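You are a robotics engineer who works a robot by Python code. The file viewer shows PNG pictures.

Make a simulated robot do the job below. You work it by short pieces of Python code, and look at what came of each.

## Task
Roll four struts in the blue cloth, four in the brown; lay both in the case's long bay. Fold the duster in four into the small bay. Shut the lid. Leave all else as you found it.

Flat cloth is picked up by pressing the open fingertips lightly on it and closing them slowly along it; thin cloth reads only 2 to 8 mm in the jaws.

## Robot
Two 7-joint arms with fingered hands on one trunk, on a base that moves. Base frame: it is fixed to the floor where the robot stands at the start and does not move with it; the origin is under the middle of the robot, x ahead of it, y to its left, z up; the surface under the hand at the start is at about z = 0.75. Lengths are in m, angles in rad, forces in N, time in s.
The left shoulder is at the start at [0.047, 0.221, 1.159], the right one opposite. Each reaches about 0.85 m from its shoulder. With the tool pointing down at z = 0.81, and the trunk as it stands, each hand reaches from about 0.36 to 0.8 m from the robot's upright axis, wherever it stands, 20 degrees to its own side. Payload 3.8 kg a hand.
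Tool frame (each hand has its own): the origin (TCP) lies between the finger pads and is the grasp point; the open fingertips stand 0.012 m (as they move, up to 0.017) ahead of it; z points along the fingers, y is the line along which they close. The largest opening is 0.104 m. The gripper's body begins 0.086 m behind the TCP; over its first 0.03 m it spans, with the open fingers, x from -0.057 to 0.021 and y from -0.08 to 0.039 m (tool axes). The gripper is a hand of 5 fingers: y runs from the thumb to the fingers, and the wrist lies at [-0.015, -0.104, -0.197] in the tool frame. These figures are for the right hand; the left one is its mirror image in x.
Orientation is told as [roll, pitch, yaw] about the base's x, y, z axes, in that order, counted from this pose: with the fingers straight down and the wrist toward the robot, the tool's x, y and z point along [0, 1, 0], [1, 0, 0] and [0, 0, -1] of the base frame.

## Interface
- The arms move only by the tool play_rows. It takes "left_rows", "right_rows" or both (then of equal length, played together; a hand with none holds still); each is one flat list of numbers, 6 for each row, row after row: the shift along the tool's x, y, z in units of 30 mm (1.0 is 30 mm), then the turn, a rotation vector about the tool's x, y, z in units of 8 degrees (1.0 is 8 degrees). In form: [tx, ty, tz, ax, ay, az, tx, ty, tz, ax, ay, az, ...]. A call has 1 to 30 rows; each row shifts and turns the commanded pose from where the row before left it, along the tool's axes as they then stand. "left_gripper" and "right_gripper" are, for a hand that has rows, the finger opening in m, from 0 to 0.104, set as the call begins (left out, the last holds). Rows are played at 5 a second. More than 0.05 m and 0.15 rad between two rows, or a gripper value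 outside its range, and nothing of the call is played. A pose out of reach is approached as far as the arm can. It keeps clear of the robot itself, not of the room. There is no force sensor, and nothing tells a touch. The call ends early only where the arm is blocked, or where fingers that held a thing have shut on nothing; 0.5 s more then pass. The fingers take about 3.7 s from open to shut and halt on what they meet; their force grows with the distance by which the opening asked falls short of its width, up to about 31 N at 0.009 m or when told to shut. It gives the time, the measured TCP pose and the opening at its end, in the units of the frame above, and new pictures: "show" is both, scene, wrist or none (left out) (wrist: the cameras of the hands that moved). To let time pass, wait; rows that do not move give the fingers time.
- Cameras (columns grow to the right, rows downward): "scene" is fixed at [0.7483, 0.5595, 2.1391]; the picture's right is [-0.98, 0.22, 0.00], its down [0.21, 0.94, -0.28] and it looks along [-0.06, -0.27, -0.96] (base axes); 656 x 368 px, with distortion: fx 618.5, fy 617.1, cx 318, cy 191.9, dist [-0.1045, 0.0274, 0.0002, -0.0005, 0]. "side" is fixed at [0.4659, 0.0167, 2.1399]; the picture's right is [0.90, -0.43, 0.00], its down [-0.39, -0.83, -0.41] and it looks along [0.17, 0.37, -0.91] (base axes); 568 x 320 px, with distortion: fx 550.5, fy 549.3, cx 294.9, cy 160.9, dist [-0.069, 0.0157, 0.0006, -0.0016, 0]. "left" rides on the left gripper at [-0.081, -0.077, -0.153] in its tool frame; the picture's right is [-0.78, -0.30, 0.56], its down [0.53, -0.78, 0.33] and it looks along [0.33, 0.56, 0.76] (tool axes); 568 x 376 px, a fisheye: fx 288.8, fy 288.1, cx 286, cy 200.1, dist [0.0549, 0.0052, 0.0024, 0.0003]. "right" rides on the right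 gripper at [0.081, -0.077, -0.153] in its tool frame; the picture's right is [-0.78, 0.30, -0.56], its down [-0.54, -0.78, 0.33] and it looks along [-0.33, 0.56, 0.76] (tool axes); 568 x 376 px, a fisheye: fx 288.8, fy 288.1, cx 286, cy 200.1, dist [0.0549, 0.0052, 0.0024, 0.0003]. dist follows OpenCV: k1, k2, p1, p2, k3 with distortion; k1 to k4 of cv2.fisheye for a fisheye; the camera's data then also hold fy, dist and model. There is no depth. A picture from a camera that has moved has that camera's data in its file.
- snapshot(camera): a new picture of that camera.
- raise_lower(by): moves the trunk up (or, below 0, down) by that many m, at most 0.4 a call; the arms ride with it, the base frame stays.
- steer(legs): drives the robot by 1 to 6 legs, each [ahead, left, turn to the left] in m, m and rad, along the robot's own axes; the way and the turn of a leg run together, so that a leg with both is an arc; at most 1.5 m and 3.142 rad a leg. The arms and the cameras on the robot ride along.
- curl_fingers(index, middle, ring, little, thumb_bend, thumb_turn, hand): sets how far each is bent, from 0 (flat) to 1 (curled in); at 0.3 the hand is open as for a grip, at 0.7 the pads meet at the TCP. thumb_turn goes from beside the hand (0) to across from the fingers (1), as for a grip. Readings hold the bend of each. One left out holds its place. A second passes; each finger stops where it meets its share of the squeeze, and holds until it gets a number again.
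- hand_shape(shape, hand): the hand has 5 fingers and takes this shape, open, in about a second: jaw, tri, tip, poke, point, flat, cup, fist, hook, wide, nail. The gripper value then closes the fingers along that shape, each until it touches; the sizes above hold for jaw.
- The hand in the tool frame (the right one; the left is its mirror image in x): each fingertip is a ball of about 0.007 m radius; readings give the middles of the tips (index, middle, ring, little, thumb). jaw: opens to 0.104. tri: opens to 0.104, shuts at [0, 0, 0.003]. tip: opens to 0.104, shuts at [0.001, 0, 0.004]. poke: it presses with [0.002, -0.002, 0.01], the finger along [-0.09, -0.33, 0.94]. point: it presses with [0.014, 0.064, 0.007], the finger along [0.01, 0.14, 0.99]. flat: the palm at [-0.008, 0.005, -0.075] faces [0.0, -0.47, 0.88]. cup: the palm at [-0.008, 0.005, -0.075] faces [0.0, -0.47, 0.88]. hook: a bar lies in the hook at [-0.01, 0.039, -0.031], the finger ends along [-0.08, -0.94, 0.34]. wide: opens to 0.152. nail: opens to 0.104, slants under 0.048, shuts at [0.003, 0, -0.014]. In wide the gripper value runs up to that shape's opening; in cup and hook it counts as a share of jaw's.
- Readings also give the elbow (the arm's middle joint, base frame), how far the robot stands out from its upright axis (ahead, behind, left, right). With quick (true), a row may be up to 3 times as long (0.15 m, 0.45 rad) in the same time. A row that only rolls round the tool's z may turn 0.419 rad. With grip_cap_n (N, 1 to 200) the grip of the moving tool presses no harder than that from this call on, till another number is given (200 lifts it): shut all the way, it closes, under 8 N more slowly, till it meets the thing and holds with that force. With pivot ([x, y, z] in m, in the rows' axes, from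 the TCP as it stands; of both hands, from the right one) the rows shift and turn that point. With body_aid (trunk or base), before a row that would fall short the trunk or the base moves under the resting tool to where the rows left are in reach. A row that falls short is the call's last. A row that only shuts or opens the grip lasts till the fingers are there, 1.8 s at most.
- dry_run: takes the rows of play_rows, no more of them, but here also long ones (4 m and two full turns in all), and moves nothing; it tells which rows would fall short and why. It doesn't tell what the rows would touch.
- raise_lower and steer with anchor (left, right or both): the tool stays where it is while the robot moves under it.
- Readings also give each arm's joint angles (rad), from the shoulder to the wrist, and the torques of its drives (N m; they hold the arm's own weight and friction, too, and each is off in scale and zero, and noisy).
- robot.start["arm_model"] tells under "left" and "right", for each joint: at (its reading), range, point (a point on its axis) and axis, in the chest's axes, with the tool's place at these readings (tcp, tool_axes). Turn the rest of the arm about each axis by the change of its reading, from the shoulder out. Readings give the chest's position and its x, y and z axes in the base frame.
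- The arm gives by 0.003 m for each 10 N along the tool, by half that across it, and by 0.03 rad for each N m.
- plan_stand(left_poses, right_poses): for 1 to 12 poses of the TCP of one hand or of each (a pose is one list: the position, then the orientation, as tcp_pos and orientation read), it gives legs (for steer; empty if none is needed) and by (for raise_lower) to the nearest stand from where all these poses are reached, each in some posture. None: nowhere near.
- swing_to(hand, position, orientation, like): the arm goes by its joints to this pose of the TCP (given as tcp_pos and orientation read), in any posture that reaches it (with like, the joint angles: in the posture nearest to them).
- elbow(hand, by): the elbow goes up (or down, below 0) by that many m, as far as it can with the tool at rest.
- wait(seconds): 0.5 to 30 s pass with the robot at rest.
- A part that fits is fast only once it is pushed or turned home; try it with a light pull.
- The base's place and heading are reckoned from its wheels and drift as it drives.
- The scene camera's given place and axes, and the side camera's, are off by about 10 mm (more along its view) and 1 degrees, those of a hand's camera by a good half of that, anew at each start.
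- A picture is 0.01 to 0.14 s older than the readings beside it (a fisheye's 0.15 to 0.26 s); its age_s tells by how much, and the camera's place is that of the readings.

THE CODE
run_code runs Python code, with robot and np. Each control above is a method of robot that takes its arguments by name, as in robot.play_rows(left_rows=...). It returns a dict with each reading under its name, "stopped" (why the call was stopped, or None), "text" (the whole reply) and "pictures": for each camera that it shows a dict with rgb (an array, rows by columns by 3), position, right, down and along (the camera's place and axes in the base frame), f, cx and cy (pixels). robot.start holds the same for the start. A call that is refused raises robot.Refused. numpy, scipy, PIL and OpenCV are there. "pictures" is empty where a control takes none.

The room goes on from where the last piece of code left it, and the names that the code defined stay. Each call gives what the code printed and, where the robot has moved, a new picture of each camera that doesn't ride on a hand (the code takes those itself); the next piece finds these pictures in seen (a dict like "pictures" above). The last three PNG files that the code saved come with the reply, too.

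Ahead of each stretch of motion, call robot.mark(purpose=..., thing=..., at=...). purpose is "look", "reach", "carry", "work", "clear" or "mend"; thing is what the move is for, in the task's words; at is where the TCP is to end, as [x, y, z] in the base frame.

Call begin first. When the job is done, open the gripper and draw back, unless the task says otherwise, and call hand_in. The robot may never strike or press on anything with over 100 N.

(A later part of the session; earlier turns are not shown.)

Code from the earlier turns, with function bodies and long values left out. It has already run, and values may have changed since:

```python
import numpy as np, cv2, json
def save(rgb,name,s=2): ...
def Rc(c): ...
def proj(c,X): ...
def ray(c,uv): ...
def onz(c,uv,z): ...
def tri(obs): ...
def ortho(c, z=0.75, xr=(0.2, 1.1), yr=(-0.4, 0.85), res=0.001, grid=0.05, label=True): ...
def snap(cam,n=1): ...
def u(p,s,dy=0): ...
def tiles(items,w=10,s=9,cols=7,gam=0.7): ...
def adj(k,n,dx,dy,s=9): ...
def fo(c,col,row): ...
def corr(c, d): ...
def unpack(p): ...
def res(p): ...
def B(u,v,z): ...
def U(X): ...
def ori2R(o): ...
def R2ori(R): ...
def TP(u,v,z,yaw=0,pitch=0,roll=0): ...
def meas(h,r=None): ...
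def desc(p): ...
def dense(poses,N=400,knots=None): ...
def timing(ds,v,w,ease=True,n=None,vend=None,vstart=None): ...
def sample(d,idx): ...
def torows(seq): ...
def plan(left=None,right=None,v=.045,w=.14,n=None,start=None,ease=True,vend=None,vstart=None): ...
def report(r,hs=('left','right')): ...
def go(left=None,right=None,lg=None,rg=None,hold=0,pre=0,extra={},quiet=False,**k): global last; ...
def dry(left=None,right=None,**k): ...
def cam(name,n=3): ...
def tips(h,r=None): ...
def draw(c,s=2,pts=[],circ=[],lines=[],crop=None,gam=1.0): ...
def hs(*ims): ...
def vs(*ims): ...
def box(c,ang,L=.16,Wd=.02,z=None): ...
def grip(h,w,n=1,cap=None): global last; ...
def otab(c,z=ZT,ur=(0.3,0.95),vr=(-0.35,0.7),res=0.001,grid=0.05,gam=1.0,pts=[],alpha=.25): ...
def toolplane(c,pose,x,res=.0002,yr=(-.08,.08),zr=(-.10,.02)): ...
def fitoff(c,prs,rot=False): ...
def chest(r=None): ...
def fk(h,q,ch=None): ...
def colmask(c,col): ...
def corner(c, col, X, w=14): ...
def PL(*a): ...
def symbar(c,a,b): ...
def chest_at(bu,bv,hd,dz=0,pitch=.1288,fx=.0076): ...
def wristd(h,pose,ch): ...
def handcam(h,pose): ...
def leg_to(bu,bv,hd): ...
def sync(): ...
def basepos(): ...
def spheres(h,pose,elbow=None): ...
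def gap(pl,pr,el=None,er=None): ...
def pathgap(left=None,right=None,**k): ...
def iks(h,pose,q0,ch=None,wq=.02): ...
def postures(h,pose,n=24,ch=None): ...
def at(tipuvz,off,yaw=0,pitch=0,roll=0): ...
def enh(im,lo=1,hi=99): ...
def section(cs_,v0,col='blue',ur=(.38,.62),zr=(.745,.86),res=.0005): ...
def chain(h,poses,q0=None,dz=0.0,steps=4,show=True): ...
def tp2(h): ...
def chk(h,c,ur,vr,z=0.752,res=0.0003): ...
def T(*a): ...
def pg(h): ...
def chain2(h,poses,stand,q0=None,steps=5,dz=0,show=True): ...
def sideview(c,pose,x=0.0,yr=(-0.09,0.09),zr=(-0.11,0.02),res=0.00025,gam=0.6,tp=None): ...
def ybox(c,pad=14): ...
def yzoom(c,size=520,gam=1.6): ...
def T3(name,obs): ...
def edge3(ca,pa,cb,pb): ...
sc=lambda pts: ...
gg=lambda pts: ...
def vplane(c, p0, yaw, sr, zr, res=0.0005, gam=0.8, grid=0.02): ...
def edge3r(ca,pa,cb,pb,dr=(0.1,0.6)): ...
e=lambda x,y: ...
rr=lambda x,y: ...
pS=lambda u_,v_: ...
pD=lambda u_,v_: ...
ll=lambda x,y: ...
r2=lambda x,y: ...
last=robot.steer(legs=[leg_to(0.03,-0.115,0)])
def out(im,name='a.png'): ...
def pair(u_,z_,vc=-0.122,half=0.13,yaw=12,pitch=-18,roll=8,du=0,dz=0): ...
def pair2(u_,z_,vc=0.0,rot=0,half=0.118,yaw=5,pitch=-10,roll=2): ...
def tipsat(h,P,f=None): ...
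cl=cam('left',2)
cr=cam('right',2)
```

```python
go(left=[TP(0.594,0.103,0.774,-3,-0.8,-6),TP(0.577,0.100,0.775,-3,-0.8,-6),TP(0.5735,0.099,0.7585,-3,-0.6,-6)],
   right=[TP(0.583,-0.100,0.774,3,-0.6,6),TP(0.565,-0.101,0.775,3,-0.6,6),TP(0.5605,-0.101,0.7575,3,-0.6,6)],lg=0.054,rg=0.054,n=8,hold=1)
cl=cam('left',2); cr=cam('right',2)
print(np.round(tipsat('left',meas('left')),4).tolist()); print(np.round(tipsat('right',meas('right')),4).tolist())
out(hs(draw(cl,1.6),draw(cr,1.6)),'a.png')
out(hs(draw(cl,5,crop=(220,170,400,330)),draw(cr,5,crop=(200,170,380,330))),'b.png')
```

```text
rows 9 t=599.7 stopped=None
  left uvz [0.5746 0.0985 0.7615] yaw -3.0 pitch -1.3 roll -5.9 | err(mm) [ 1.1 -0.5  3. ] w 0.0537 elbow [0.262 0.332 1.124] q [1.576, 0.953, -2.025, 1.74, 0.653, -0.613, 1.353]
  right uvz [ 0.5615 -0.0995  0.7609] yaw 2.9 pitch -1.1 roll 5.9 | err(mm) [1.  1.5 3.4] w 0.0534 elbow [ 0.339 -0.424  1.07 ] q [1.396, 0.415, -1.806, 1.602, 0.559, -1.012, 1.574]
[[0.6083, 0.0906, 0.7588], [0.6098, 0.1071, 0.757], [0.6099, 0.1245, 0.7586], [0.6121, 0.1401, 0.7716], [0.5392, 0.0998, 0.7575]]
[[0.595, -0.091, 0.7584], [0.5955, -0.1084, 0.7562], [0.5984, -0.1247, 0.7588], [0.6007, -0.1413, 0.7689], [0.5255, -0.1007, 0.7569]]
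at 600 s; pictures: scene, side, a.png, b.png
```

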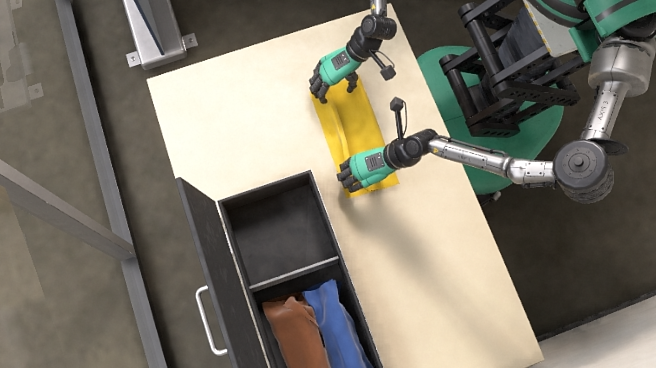

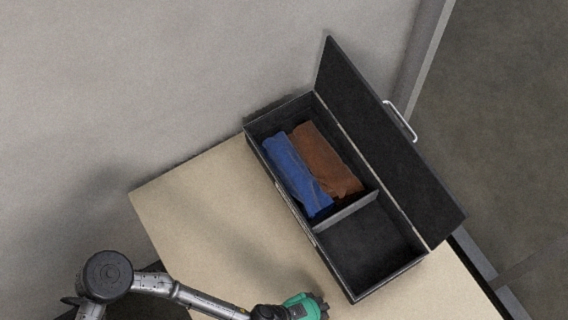

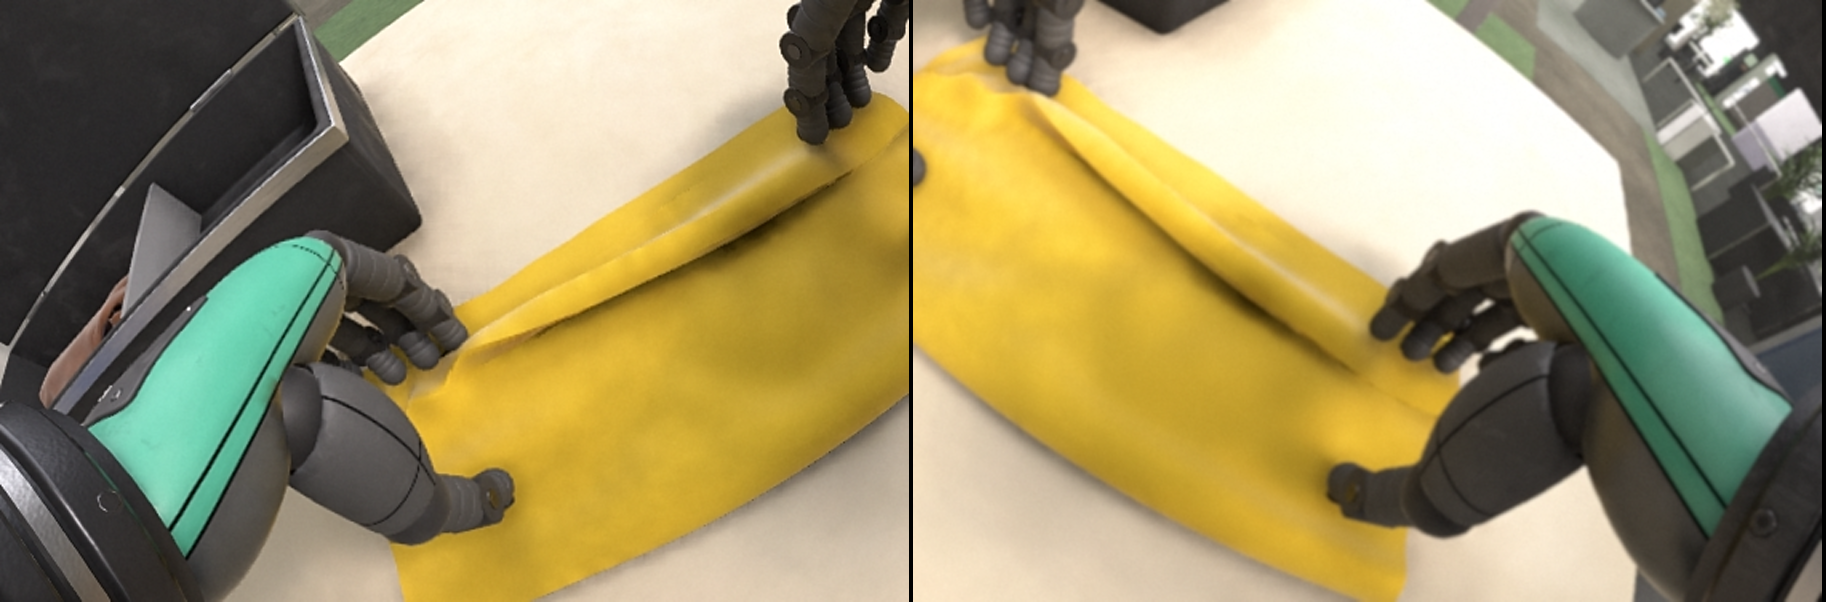

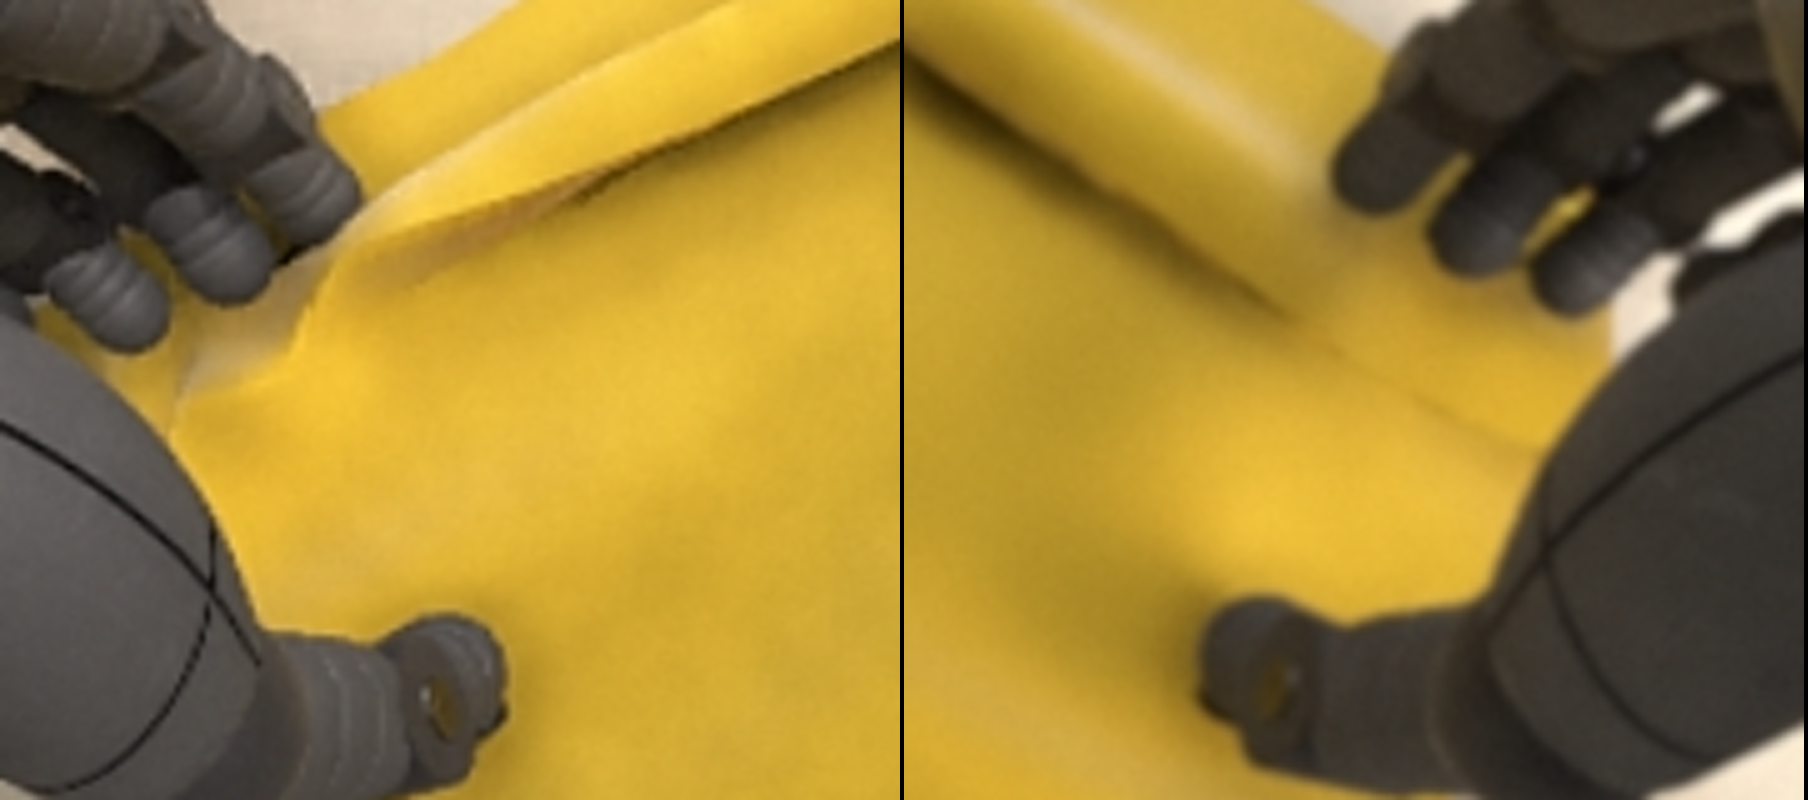

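```python
go(left=[TP(0.5735,0.100,0.7585,-3,-0.5,-6)],right=[TP(0.5605,-0.102,0.7575,3,-0.5,6)],lg=0.078,rg=0.078,n=3,hold=2)
cl=cam('left',2); cr=cam('right',2)
print(np.round(tipsat('left',meas('left')),4).tolist()); print(np.round(tipsat('right',meas('right')),4).tolist())
out(hs(draw(cl,1.6),draw(cr,1.6)),'a.png')
out(vs(otab(cl,0.756,(0.46,0.66),(-0.16,0.18),0.0003,0.01,alpha=.15),otab(cr,0.756,(0.46,0.66),(-0.16,0.18),0.0003,0.01,alpha=.15)),'b.png')
```

```text
rows 5 t=601.7 stopped=None
  left uvz [0.5755 0.0994 0.7612] yaw -3.1 pitch -1.0 roll -5.8 | err(mm) [ 2.  -0.6  2.7] w 0.0411 elbow [0.263 0.331 1.124] q [1.58, 0.953, -2.026, 1.737, 0.665, -0.614, 1.342]
  right uvz [ 0.5622 -0.1004  0.7599] yaw 3.0 pitch -1.2 roll 5.9 | err(mm) [1.7 1.6 2.4] w 0.0372 elbow [ 0.339 -0.425  1.07 ] q [1.395, 0.419, -1.806, 1.606, 0.553, -1.011, 1.576]
[[0.6024, 0.0919, 0.7591], [0.6039, 0.1085, 0.7575], [0.601, 0.126, 0.7576], [0.6031, 0.141, 0.7696], [0.5505, 0.1, 0.7575]]
[[0.5848, -0.0941, 0.7582], [0.5905, -0.1086, 0.7565], [0.5858, -0.1261, 0.758], [0.5884, -0.1426, 0.7673], [0.5401, -0.101, 0.7575]]
at 602 s; pictures: scene, side, a.png, b.png
```

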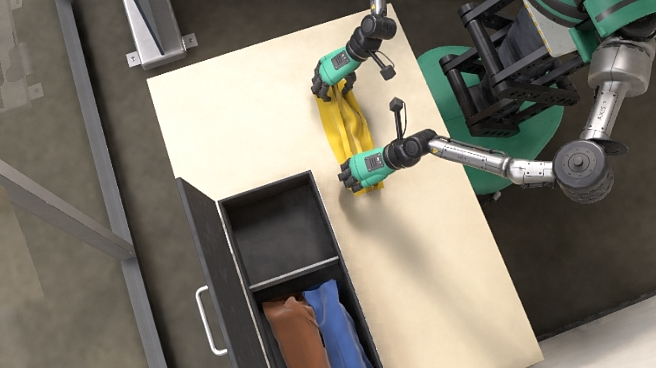

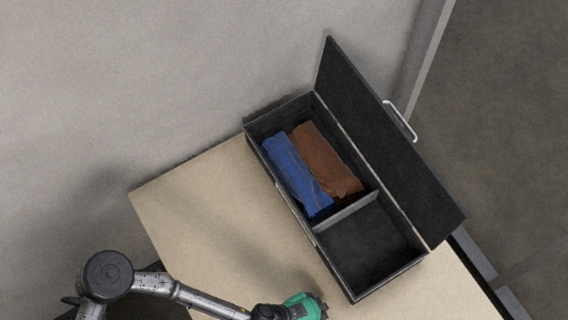

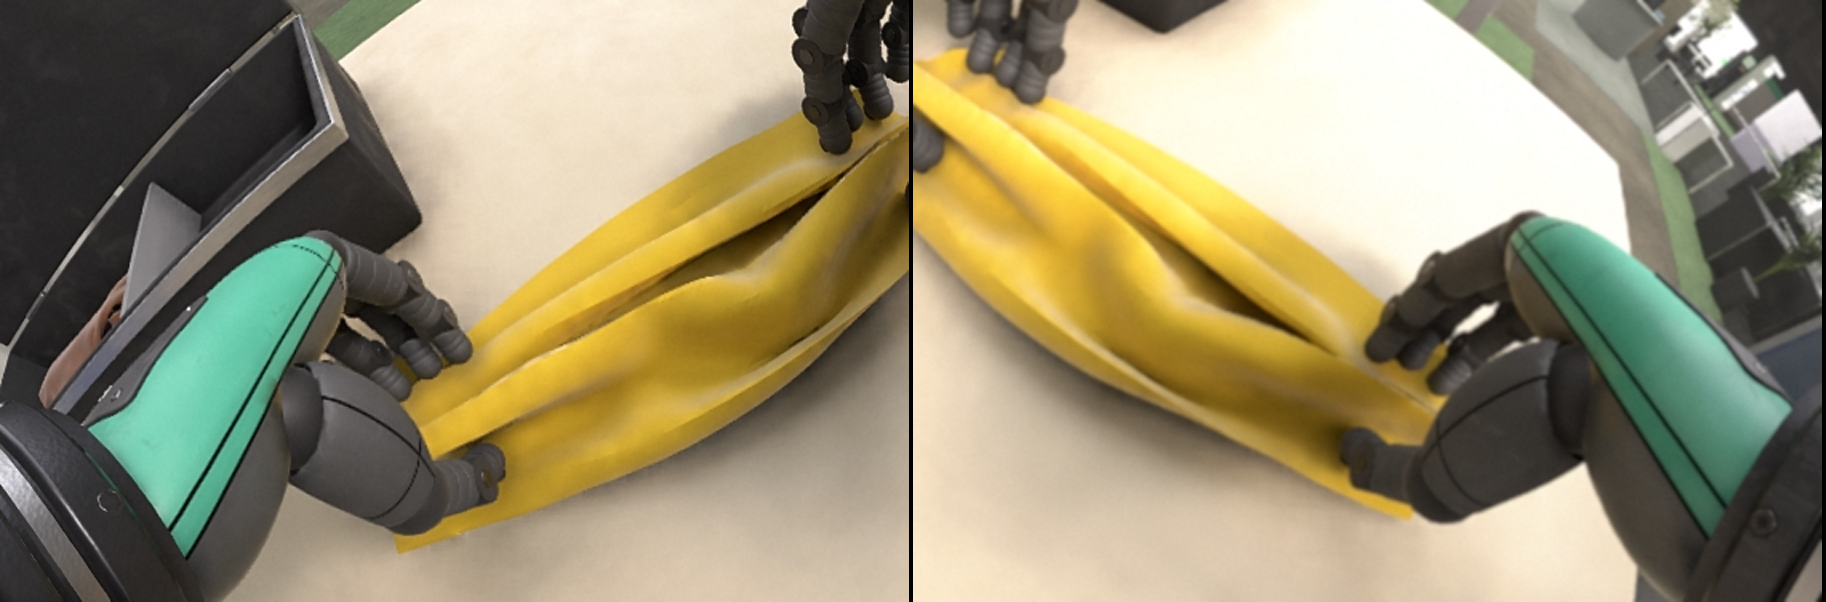

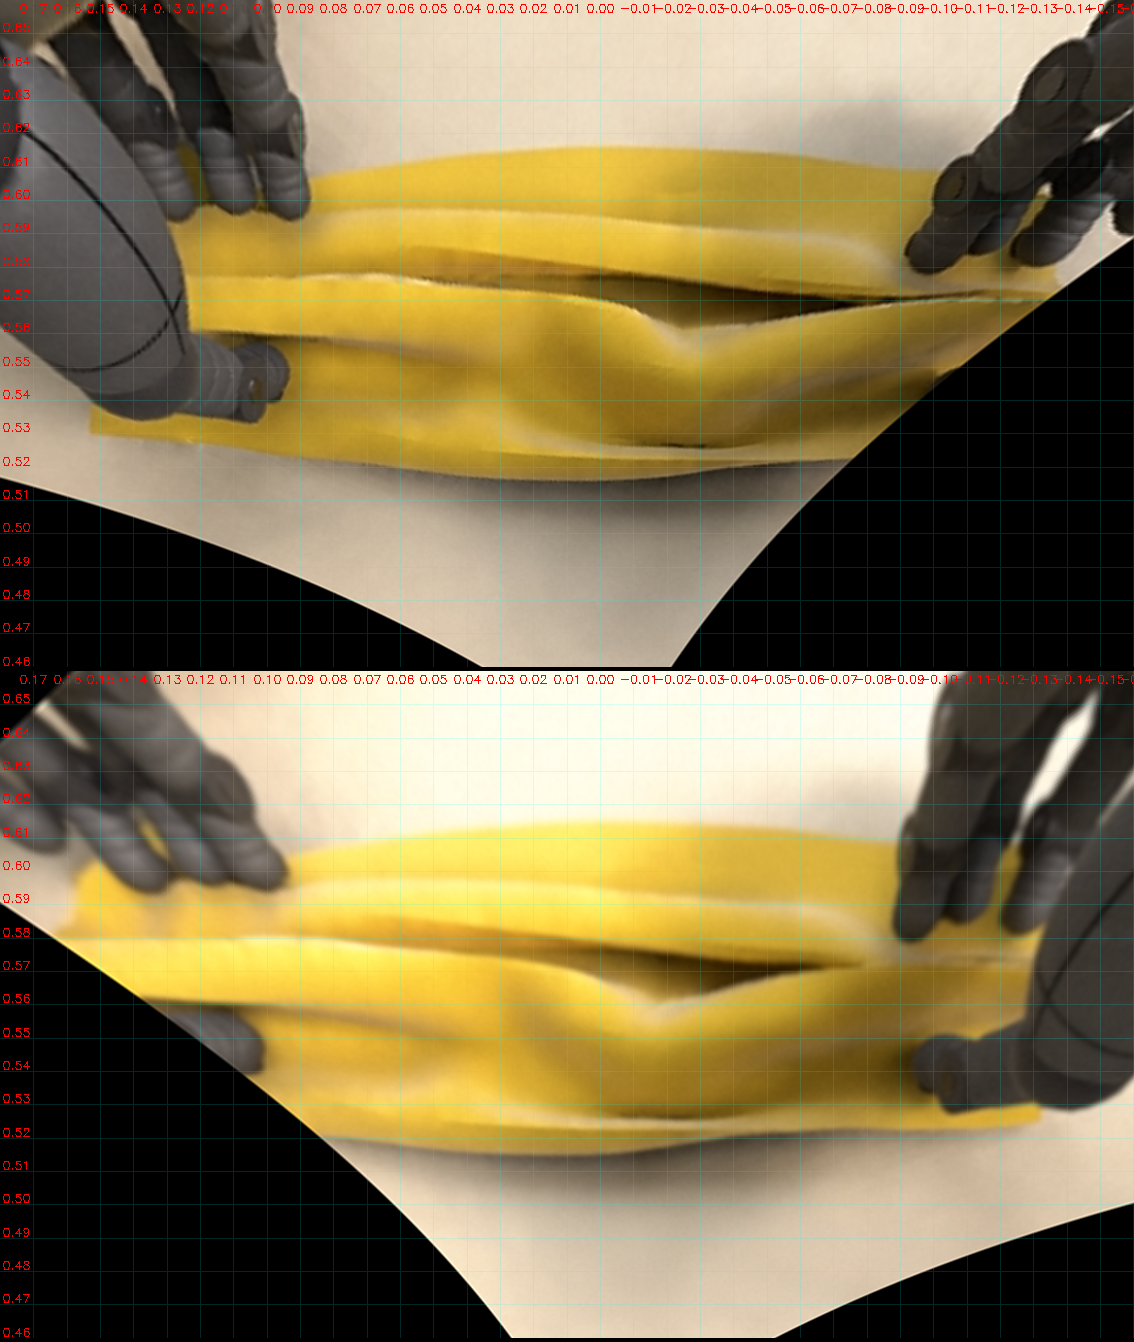

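```python
robot.mark(purpose='mend',thing='duster',at=list(B(0.57,0.103,0.795)))
go(left=[TP(0.575,0.101,0.775,-3,-0.8,-6),TP(0.570,0.106,0.797,-4,-0.8,-4)],right=[TP(0.562,-0.102,0.775,3,-0.8,6),TP(0.562,-0.104,0.797,4,-0.8,4)],lg=0.044,rg=0.044,n=5,hold=1)
print(pg('left'),pg('right'),last['left_bend'],last['right_bend'])
cl=cam('left',3); cr=cam('right',3); cs=cam('scene',3)
out(hs(draw(cl,1.6),draw(cr,1.6)),'a.png')
out(vs(otab(cl,0.756,(0.46,0.66),(-0.16,0.18),0.0003,0.01,alpha=.15),otab(cr,0.756,(0.46,0.66),(-0.16,0.18),0.0003,0.01,alpha=.15)),'b.png')
out(otab(cs,0.753,(0.42,0.72),(-0.2,0.25),0.0005,0.05),'c.png')
```

```text
rows 6 t=603.4 stopped=None
  left uvz [0.5703 0.1054 0.7964] yaw -3.9 pitch -0.6 roll -4.2 | err(mm) [ 0.3 -0.6 -0.6] w 0.0444 elbow [0.253 0.341 1.144] q [1.688, 1.005, -2.054, 1.826, 0.754, -0.674, 1.257]
  right uvz [ 0.563  -0.1022  0.7969] yaw 4.0 pitch -0.7 roll 4.0 | err(mm) [ 1.   1.8 -0.1] w 0.0414 elbow [ 0.343 -0.431  1.092] q [1.471, 0.436, -1.791, 1.667, 0.644, -1.073, 1.513]
(np.float64(0.0588), np.float64(0.0596)) (np.float64(0.059), np.float64(0.0583)) [0.53, 0.53, 0.53, 0.53, 0.53, 1.0] [0.53, 0.53, 0.53, 0.53, 0.54, 1.0]
at 603 s; pictures: scene, side, a.png, b.png, c.png
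```

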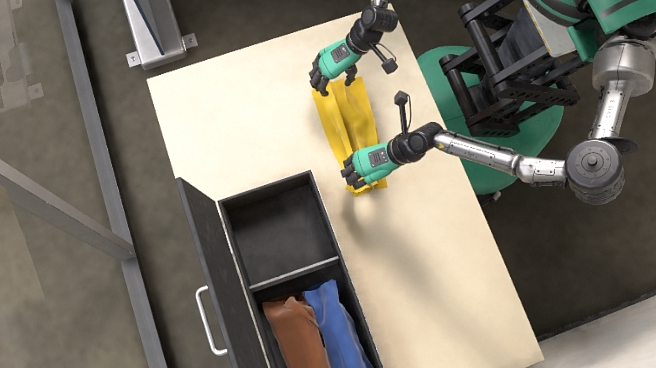

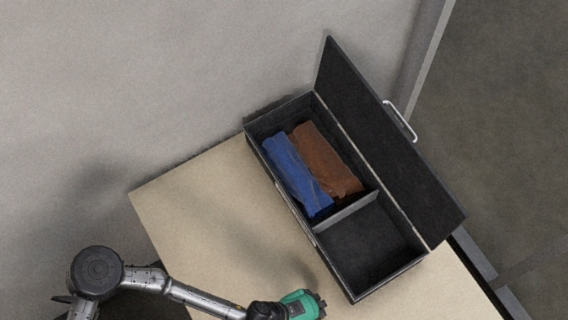

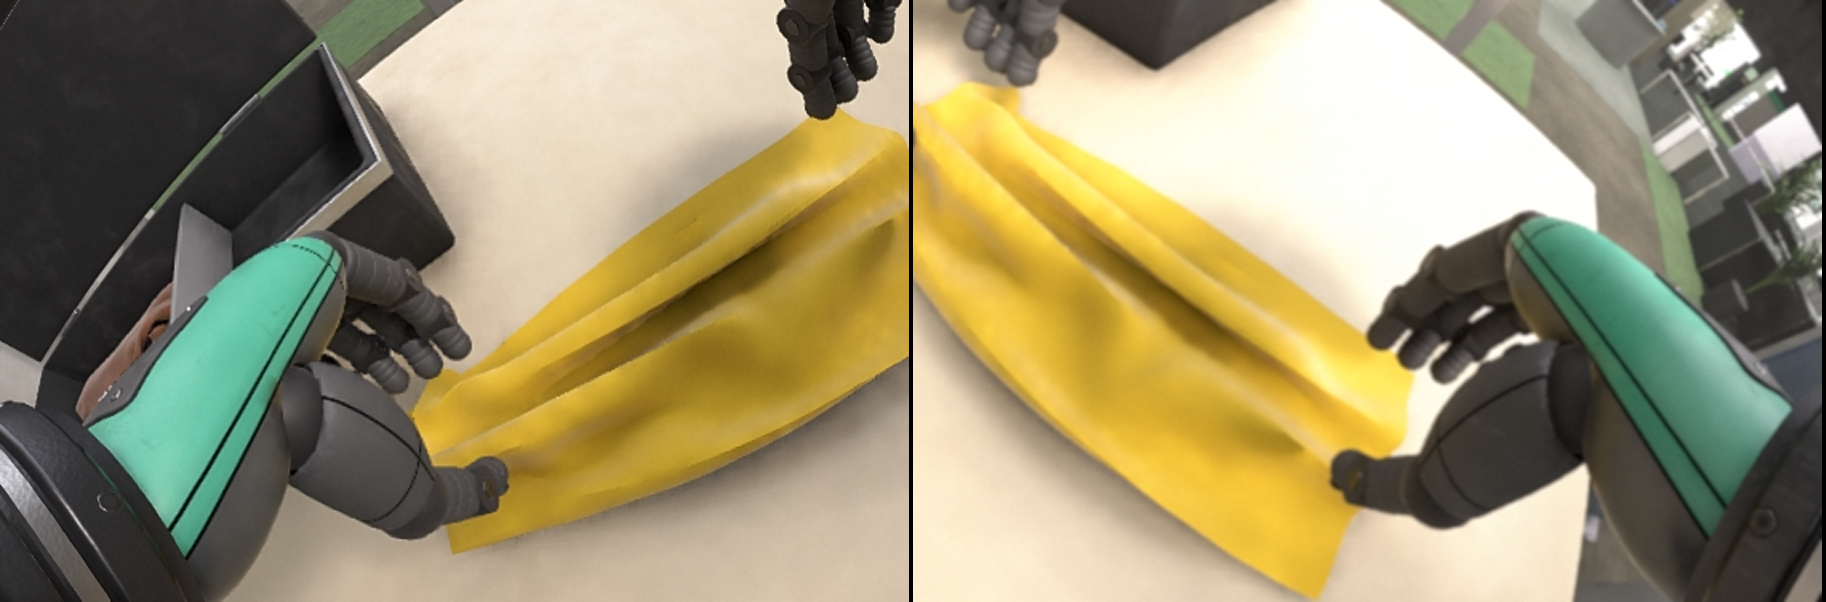

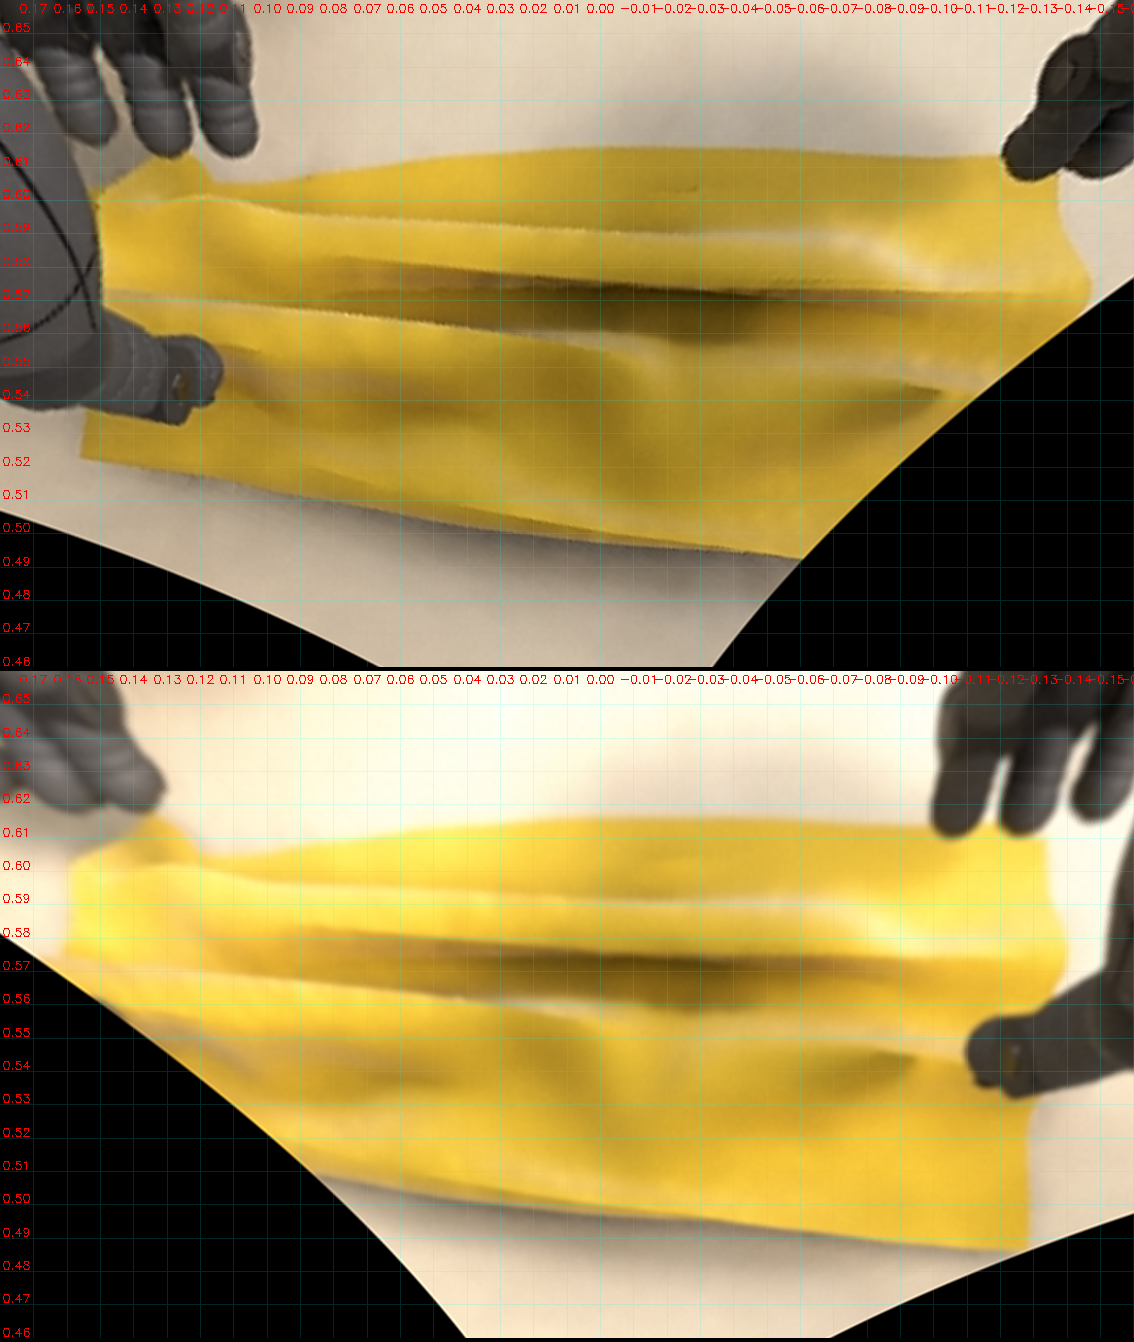

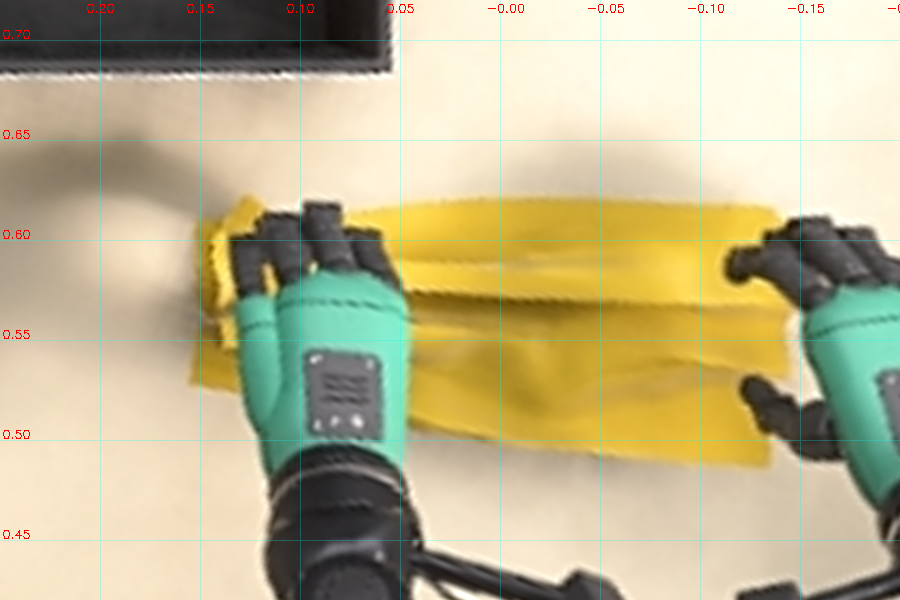

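```python
L=[TP(0.588,0.094,0.787,-5,-0.8,-4),TP(0.591,0.090,0.777,-5,-0.8,-4)]
R=[TP(0.574,-0.107,0.787,5,-0.8,4),TP(0.5755,-0.108,0.777,5,-0.8,4)]
print(pathgap(left=L,right=R))
for u_,z_,p_ in((0.62,0.90,-10),(0.655,1.01,-15),(0.55,0.90,-15),(0.42,0.775,-15)):
    r=dry(left=[TP(u_,0.09,z_,-5,p_,-4)],right=[TP(u_,-0.108,z_,5,p_,4)]); print(u_,z_,r['text'][:200])
robot.mark(purpose='mend',thing='duster',at=list(B(0.591,0.09,0.765)))
go(left=L,right=R,lg=0.025,rg=0.030,n=5,hold=1)
cl=cam('left',3); cr=cam('right',3)
print(np.round(tipsat('left',meas('left')),4).tolist()); print(np.round(tipsat('right',meas('right')),4).tolist())
out(hs(draw(cl,1.6),draw(cr,1.6)),'a.png')
out(hs(chk('left',cl,(0.50,0.64),(0.02,0.18),z=0.765,res=0.0002),chk('right',cr,(0.50,0.64),(-0.16,0.0),z=0.765,res=0.0002)),'b.png')
```

```text
((0.022, (12, 12)), 3)
6 rows: every row is in reach
left fingertips at the last pose, as now bent (base frame): [[0.637, 0.151, 0.901], [0.636, 0.168, 0.9], [0.636, 0.185, 0.902], [0.635, 0.2, 0.914], [0.578, 0.155, 0.892]]
right fingertips at the last pose, as now bent (base frame): [[0.656, -0.026, 0.901], [0.66, -0.043, 0.9], [0.662, -0.059, 0.903], [0.667, -0.075, 0.914], [0.6, -0.044, 0.891]]
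0.62 0.9 every row is in reach
left fingertips at the last pose, as now bent (base frame): [[0.637, 0.151, 0.901], [0.636, 0.168, 0.9], [0.636, 0.185, 0.902], [0.635, 0.2, 0.914], [0.578, 0.155, 0.892]]
right 
9 rows: every row is in reach
left fingertips at the last pose, as now bent (base frame): [[0.671, 0.155, 1.014], [0.671, 0.172, 1.013], [0.67, 0.189, 1.014], [0.669, 0.204, 1.026], [0.614, 0.16, 0.999]]
right fingertips at the last pose, as now bent (base frame): [[0.691, -0.023, 1.014], [0.694, -0.039, 1.012], [0.697, -0.055, 1.015], [0.7, -0.072, 1.026], [0.636, -0.04, 0.999]]
0.655 1.01 every row is in reach
left fingertips at the last pose, as now bent (base frame): [[0.671, 0.155, 1.014], [0.671, 0.172, 1.013], [0.67, 0.189, 1.014], [0.669, 0.204, 1.026], [0.614, 0.16, 0.999]]
righ
5 rows: every row is in reach
left fingertips at the last pose, as now bent (base frame): [[0.567, 0.143, 0.904], [0.567, 0.16, 0.903], [0.566, 0.177, 0.904], [0.564, 0.192, 0.916], [0.51, 0.148, 0.889]]
right fingertips at the last pose, as now bent (base frame): [[0.586, -0.034, 0.903], [0.59, -0.051, 0.902], [0.592, -0.067, 0.905], [0.595, -0.083, 0.916], [0.531, -0.051, 0.889]]
0.55 0.9 every row is in reach
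left fingertips at the last pose, as now bent (base frame): [[0.567, 0.143, 0.904], [0.567, 0.16, 0.903], [0.566, 0.177, 0.904], [0.564, 0.192, 0.916], [0.51, 0.148, 0.889]]
righ
7 rows: every row is in reach
left fingertips at the last pose, as now bent (base frame): [[0.437, 0.129, 0.779], [0.437, 0.146, 0.777], [0.437, 0.163, 0.779], [0.435, 0.178, 0.791], [0.38, 0.134, 0.764]]
right fingertips at the last pose, as now bent (base frame): [[0.457, -0.048, 0.779], [0.461, -0.065, 0.777], [0.463, -0.081, 0.78], [0.466, -0.097, 0.791], [0.402, -0.065, 0.764]]
0.42 0.775 every row is in reach
left fingertips at the last pose, as now bent (base frame): [[0.437, 0.129, 0.779], [0.437, 0.146, 0.777], [0.437, 0.163, 0.779], [0.435, 0.178, 0.791], [0.38, 0.134, 0.764]]
rig
rows 6 t=605.1 stopped=None
  left uvz [0.5914 0.0899 0.7759] yaw -4.9 pitch -0.5 roll -4.2 | err(mm) [ 0.4 -0.1 -1.1] w 0.0237 elbow [0.276 0.321 1.133] q [1.63, 0.899, -2.035, 1.698, 0.764, -0.632, 1.253]
  right uvz [ 0.576  -0.1067  0.7764] yaw 4.8 pitch -0.7 roll 4.0 | err(mm) [ 0.5  1.3 -0.6] w 0.0294 elbow [ 0.342 -0.425  1.082] q [1.436, 0.421, -1.796, 1.583, 0.63, -1.007, 1.478]
[[0.6094, 0.0821, 0.7732], [0.6099, 0.0989, 0.7712], [0.6136, 0.1148, 0.7734], [0.6171, 0.1316, 0.785], [0.5716, 0.0916, 0.7728]]
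[[0.5968, -0.0981, 0.7734], [0.5995, -0.1155, 0.7721], [0.6011, -0.1323, 0.7755], [0.6046, -0.1475, 0.7854], [0.5531, -0.108, 0.7731]]
at 605 s; pictures: scene, side, a.png, b.png
```

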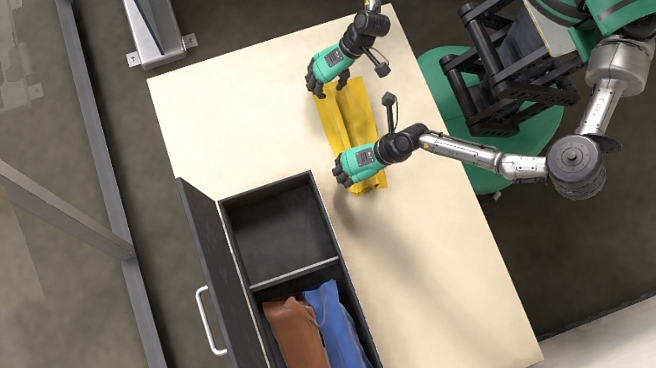

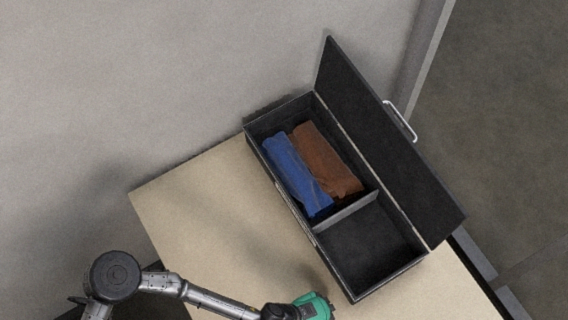

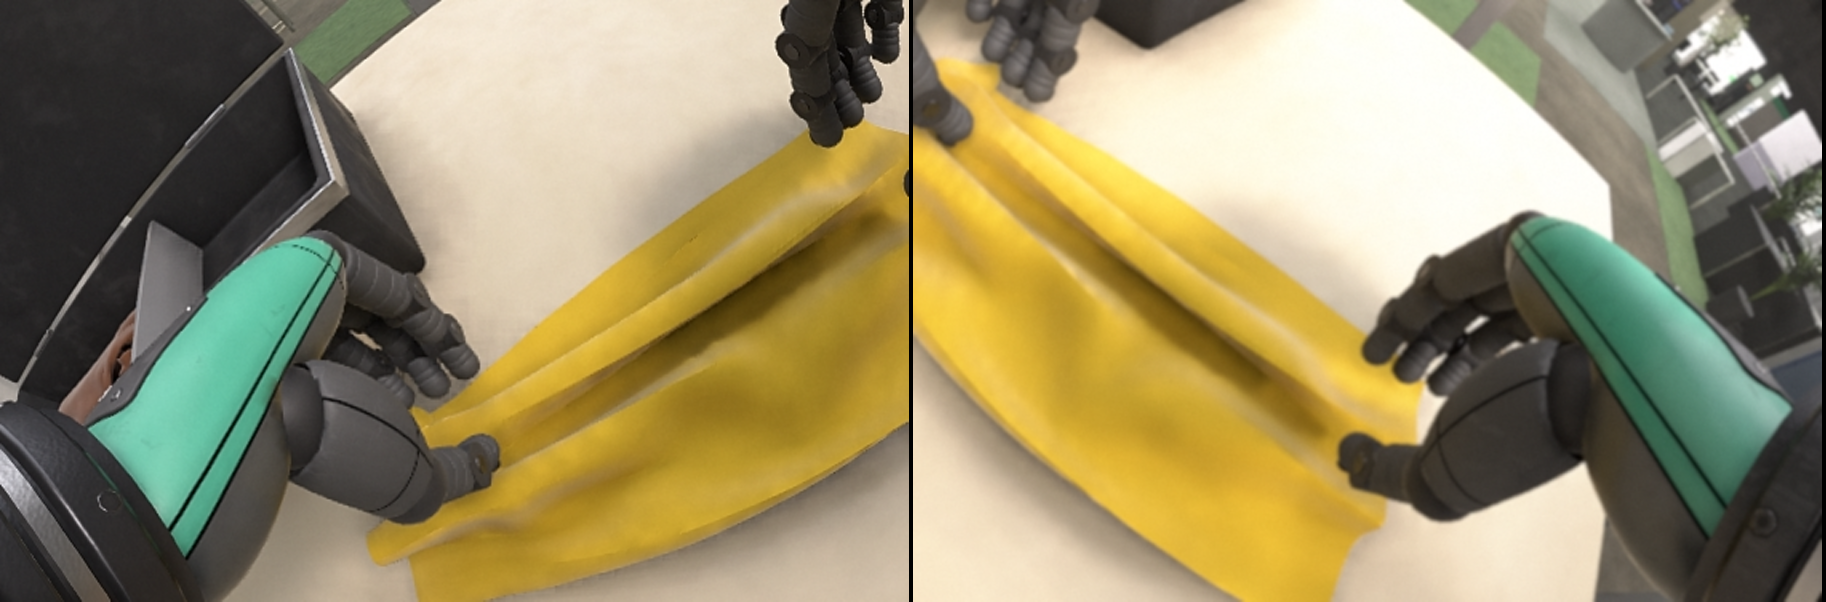

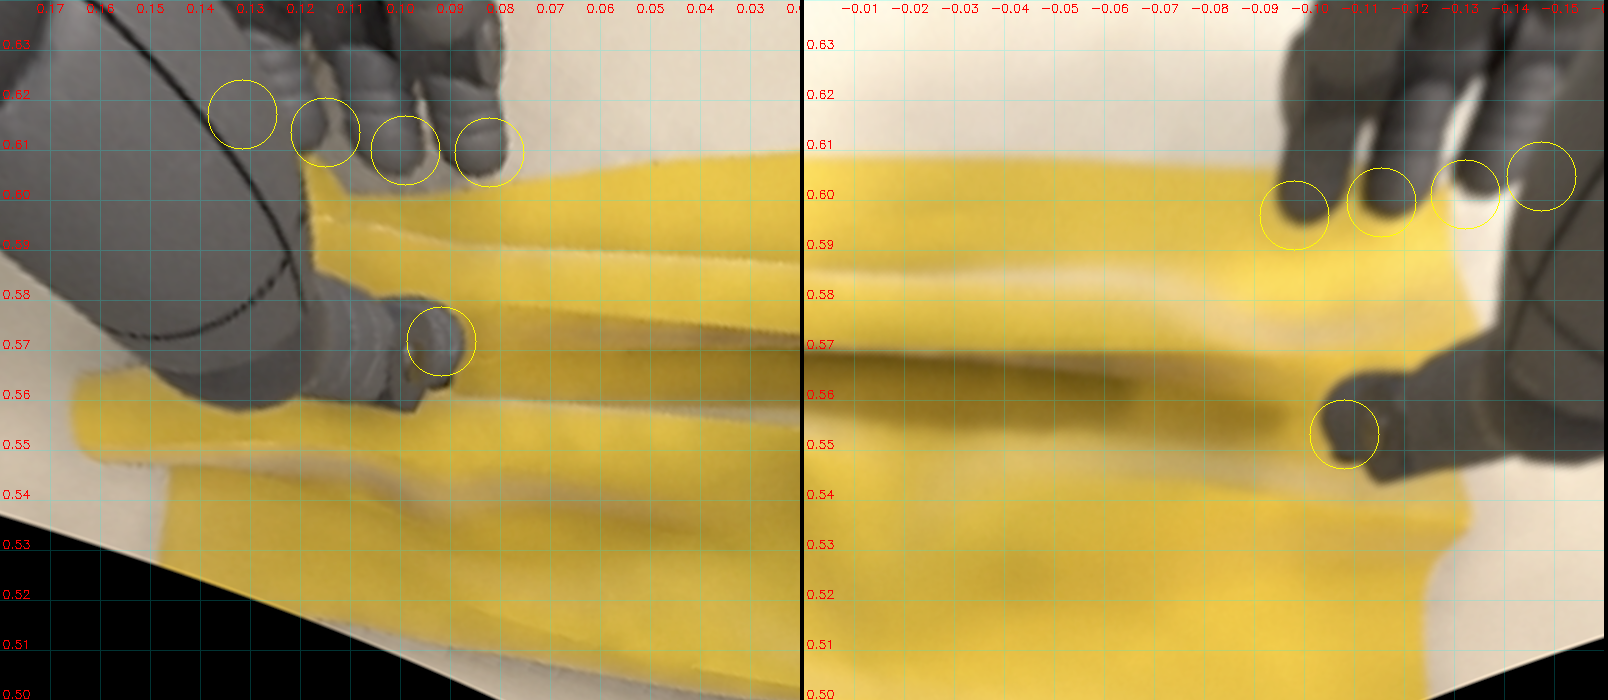

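```python
go(left=[TP(0.589,0.090,0.7635,-5,-0.8,-4)],right=[TP(0.575,-0.106,0.763,5,-0.8,4)],n=3)
go(left=[TP(0.587,0.090,0.7635,-5,-0.8,-4)],right=[TP(0.573,-0.106,0.763,5,-0.8,4)],lg=0.0,rg=0.0,n=5,hold=2,extra={'grip_cap_n':15})
print(pg('left'),pg('right'))
cl=cam('left',1); cr=cam('right',1); a=hs(draw(cl,1.6),draw(cr,1.6))
go(left=[TP(0.585,0.089,0.805,-5,-3,-4)],right=[TP(0.575,-0.106,0.805,5,-3,4)],n=4)
print(pg('left'),pg('right'))
cl=cam('left',2); cr=cam('right',2); cs=cam('scene',2)
out(a,'a.png'); out(hs(draw(cl,1.6),draw(cr,1.6)),'b.png'); out(draw(cs,5,crop=(270,40,430,230)),'c.png')
```

```text
rows 3 t=606.1 stopped=None
  left uvz [0.5897 0.0894 0.7628] yaw -5.0 pitch -0.5 roll -4.2 | err(mm) [ 0.7 -0.6 -0.7] w 0.024 elbow [0.277 0.319 1.126] q [1.595, 0.888, -2.03, 1.681, 0.724, -0.62, 1.279]
  right uvz [ 0.5756 -0.1047  0.7626] yaw 4.8 pitch -0.6 roll 4.0 | err(mm) [ 0.6  1.3 -0.4] w 0.0294 elbow [ 0.341 -0.421  1.074] q [1.41, 0.405, -1.801, 1.553, 0.606, -0.99, 1.485]
rows 7 t=609.3 stopped=None
  left uvz [0.5876 0.0893 0.7638] yaw -4.9 pitch -0.6 roll -4.3 | err(mm) [ 0.6 -0.7  0.3] w 0.0 elbow [0.276 0.32  1.126] q [1.595, 0.894, -2.028, 1.688, 0.721, -0.621, 1.281]
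  right uvz [ 0.5734 -0.1045  0.7629] yaw 4.8 pitch -0.7 roll 4.0 | err(mm) [ 0.4  1.5 -0.1] w 0.0 elbow [ 0.342 -0.421  1.078] q [1.424, 0.403, -1.822, 1.56, 0.609, -0.986, 1.504]
(np.float64(0.0095), np.float64(0.008)) (np.float64(0.0111), np.float64(0.0094))
rows 4 t=610.5 stopped=None
  left uvz [0.5855 0.0889 0.8044] yaw -4.8 pitch -3.0 roll -4.2 | err(mm) [ 0.5 -0.1 -0.6] w 0.0 elbow [0.263 0.334 1.143] q [1.669, 0.962, -2.021, 1.799, 0.712, -0.674, 1.29]
  right uvz [ 0.5751 -0.1042  0.8048] yaw 4.8 pitch -2.6 roll 3.9 | err(mm) [ 0.1  1.8 -0.2] w 0.0 elbow [ 0.343 -0.432  1.094] q [1.477, 0.442, -1.782, 1.653, 0.621, -1.054, 1.496]
(np.float64(0.0095), np.float64(0.008)) (np.float64(0.0111), np.float64(0.0094))
at 611 s; pictures: scene, side, a.png, b.png, c.png
```

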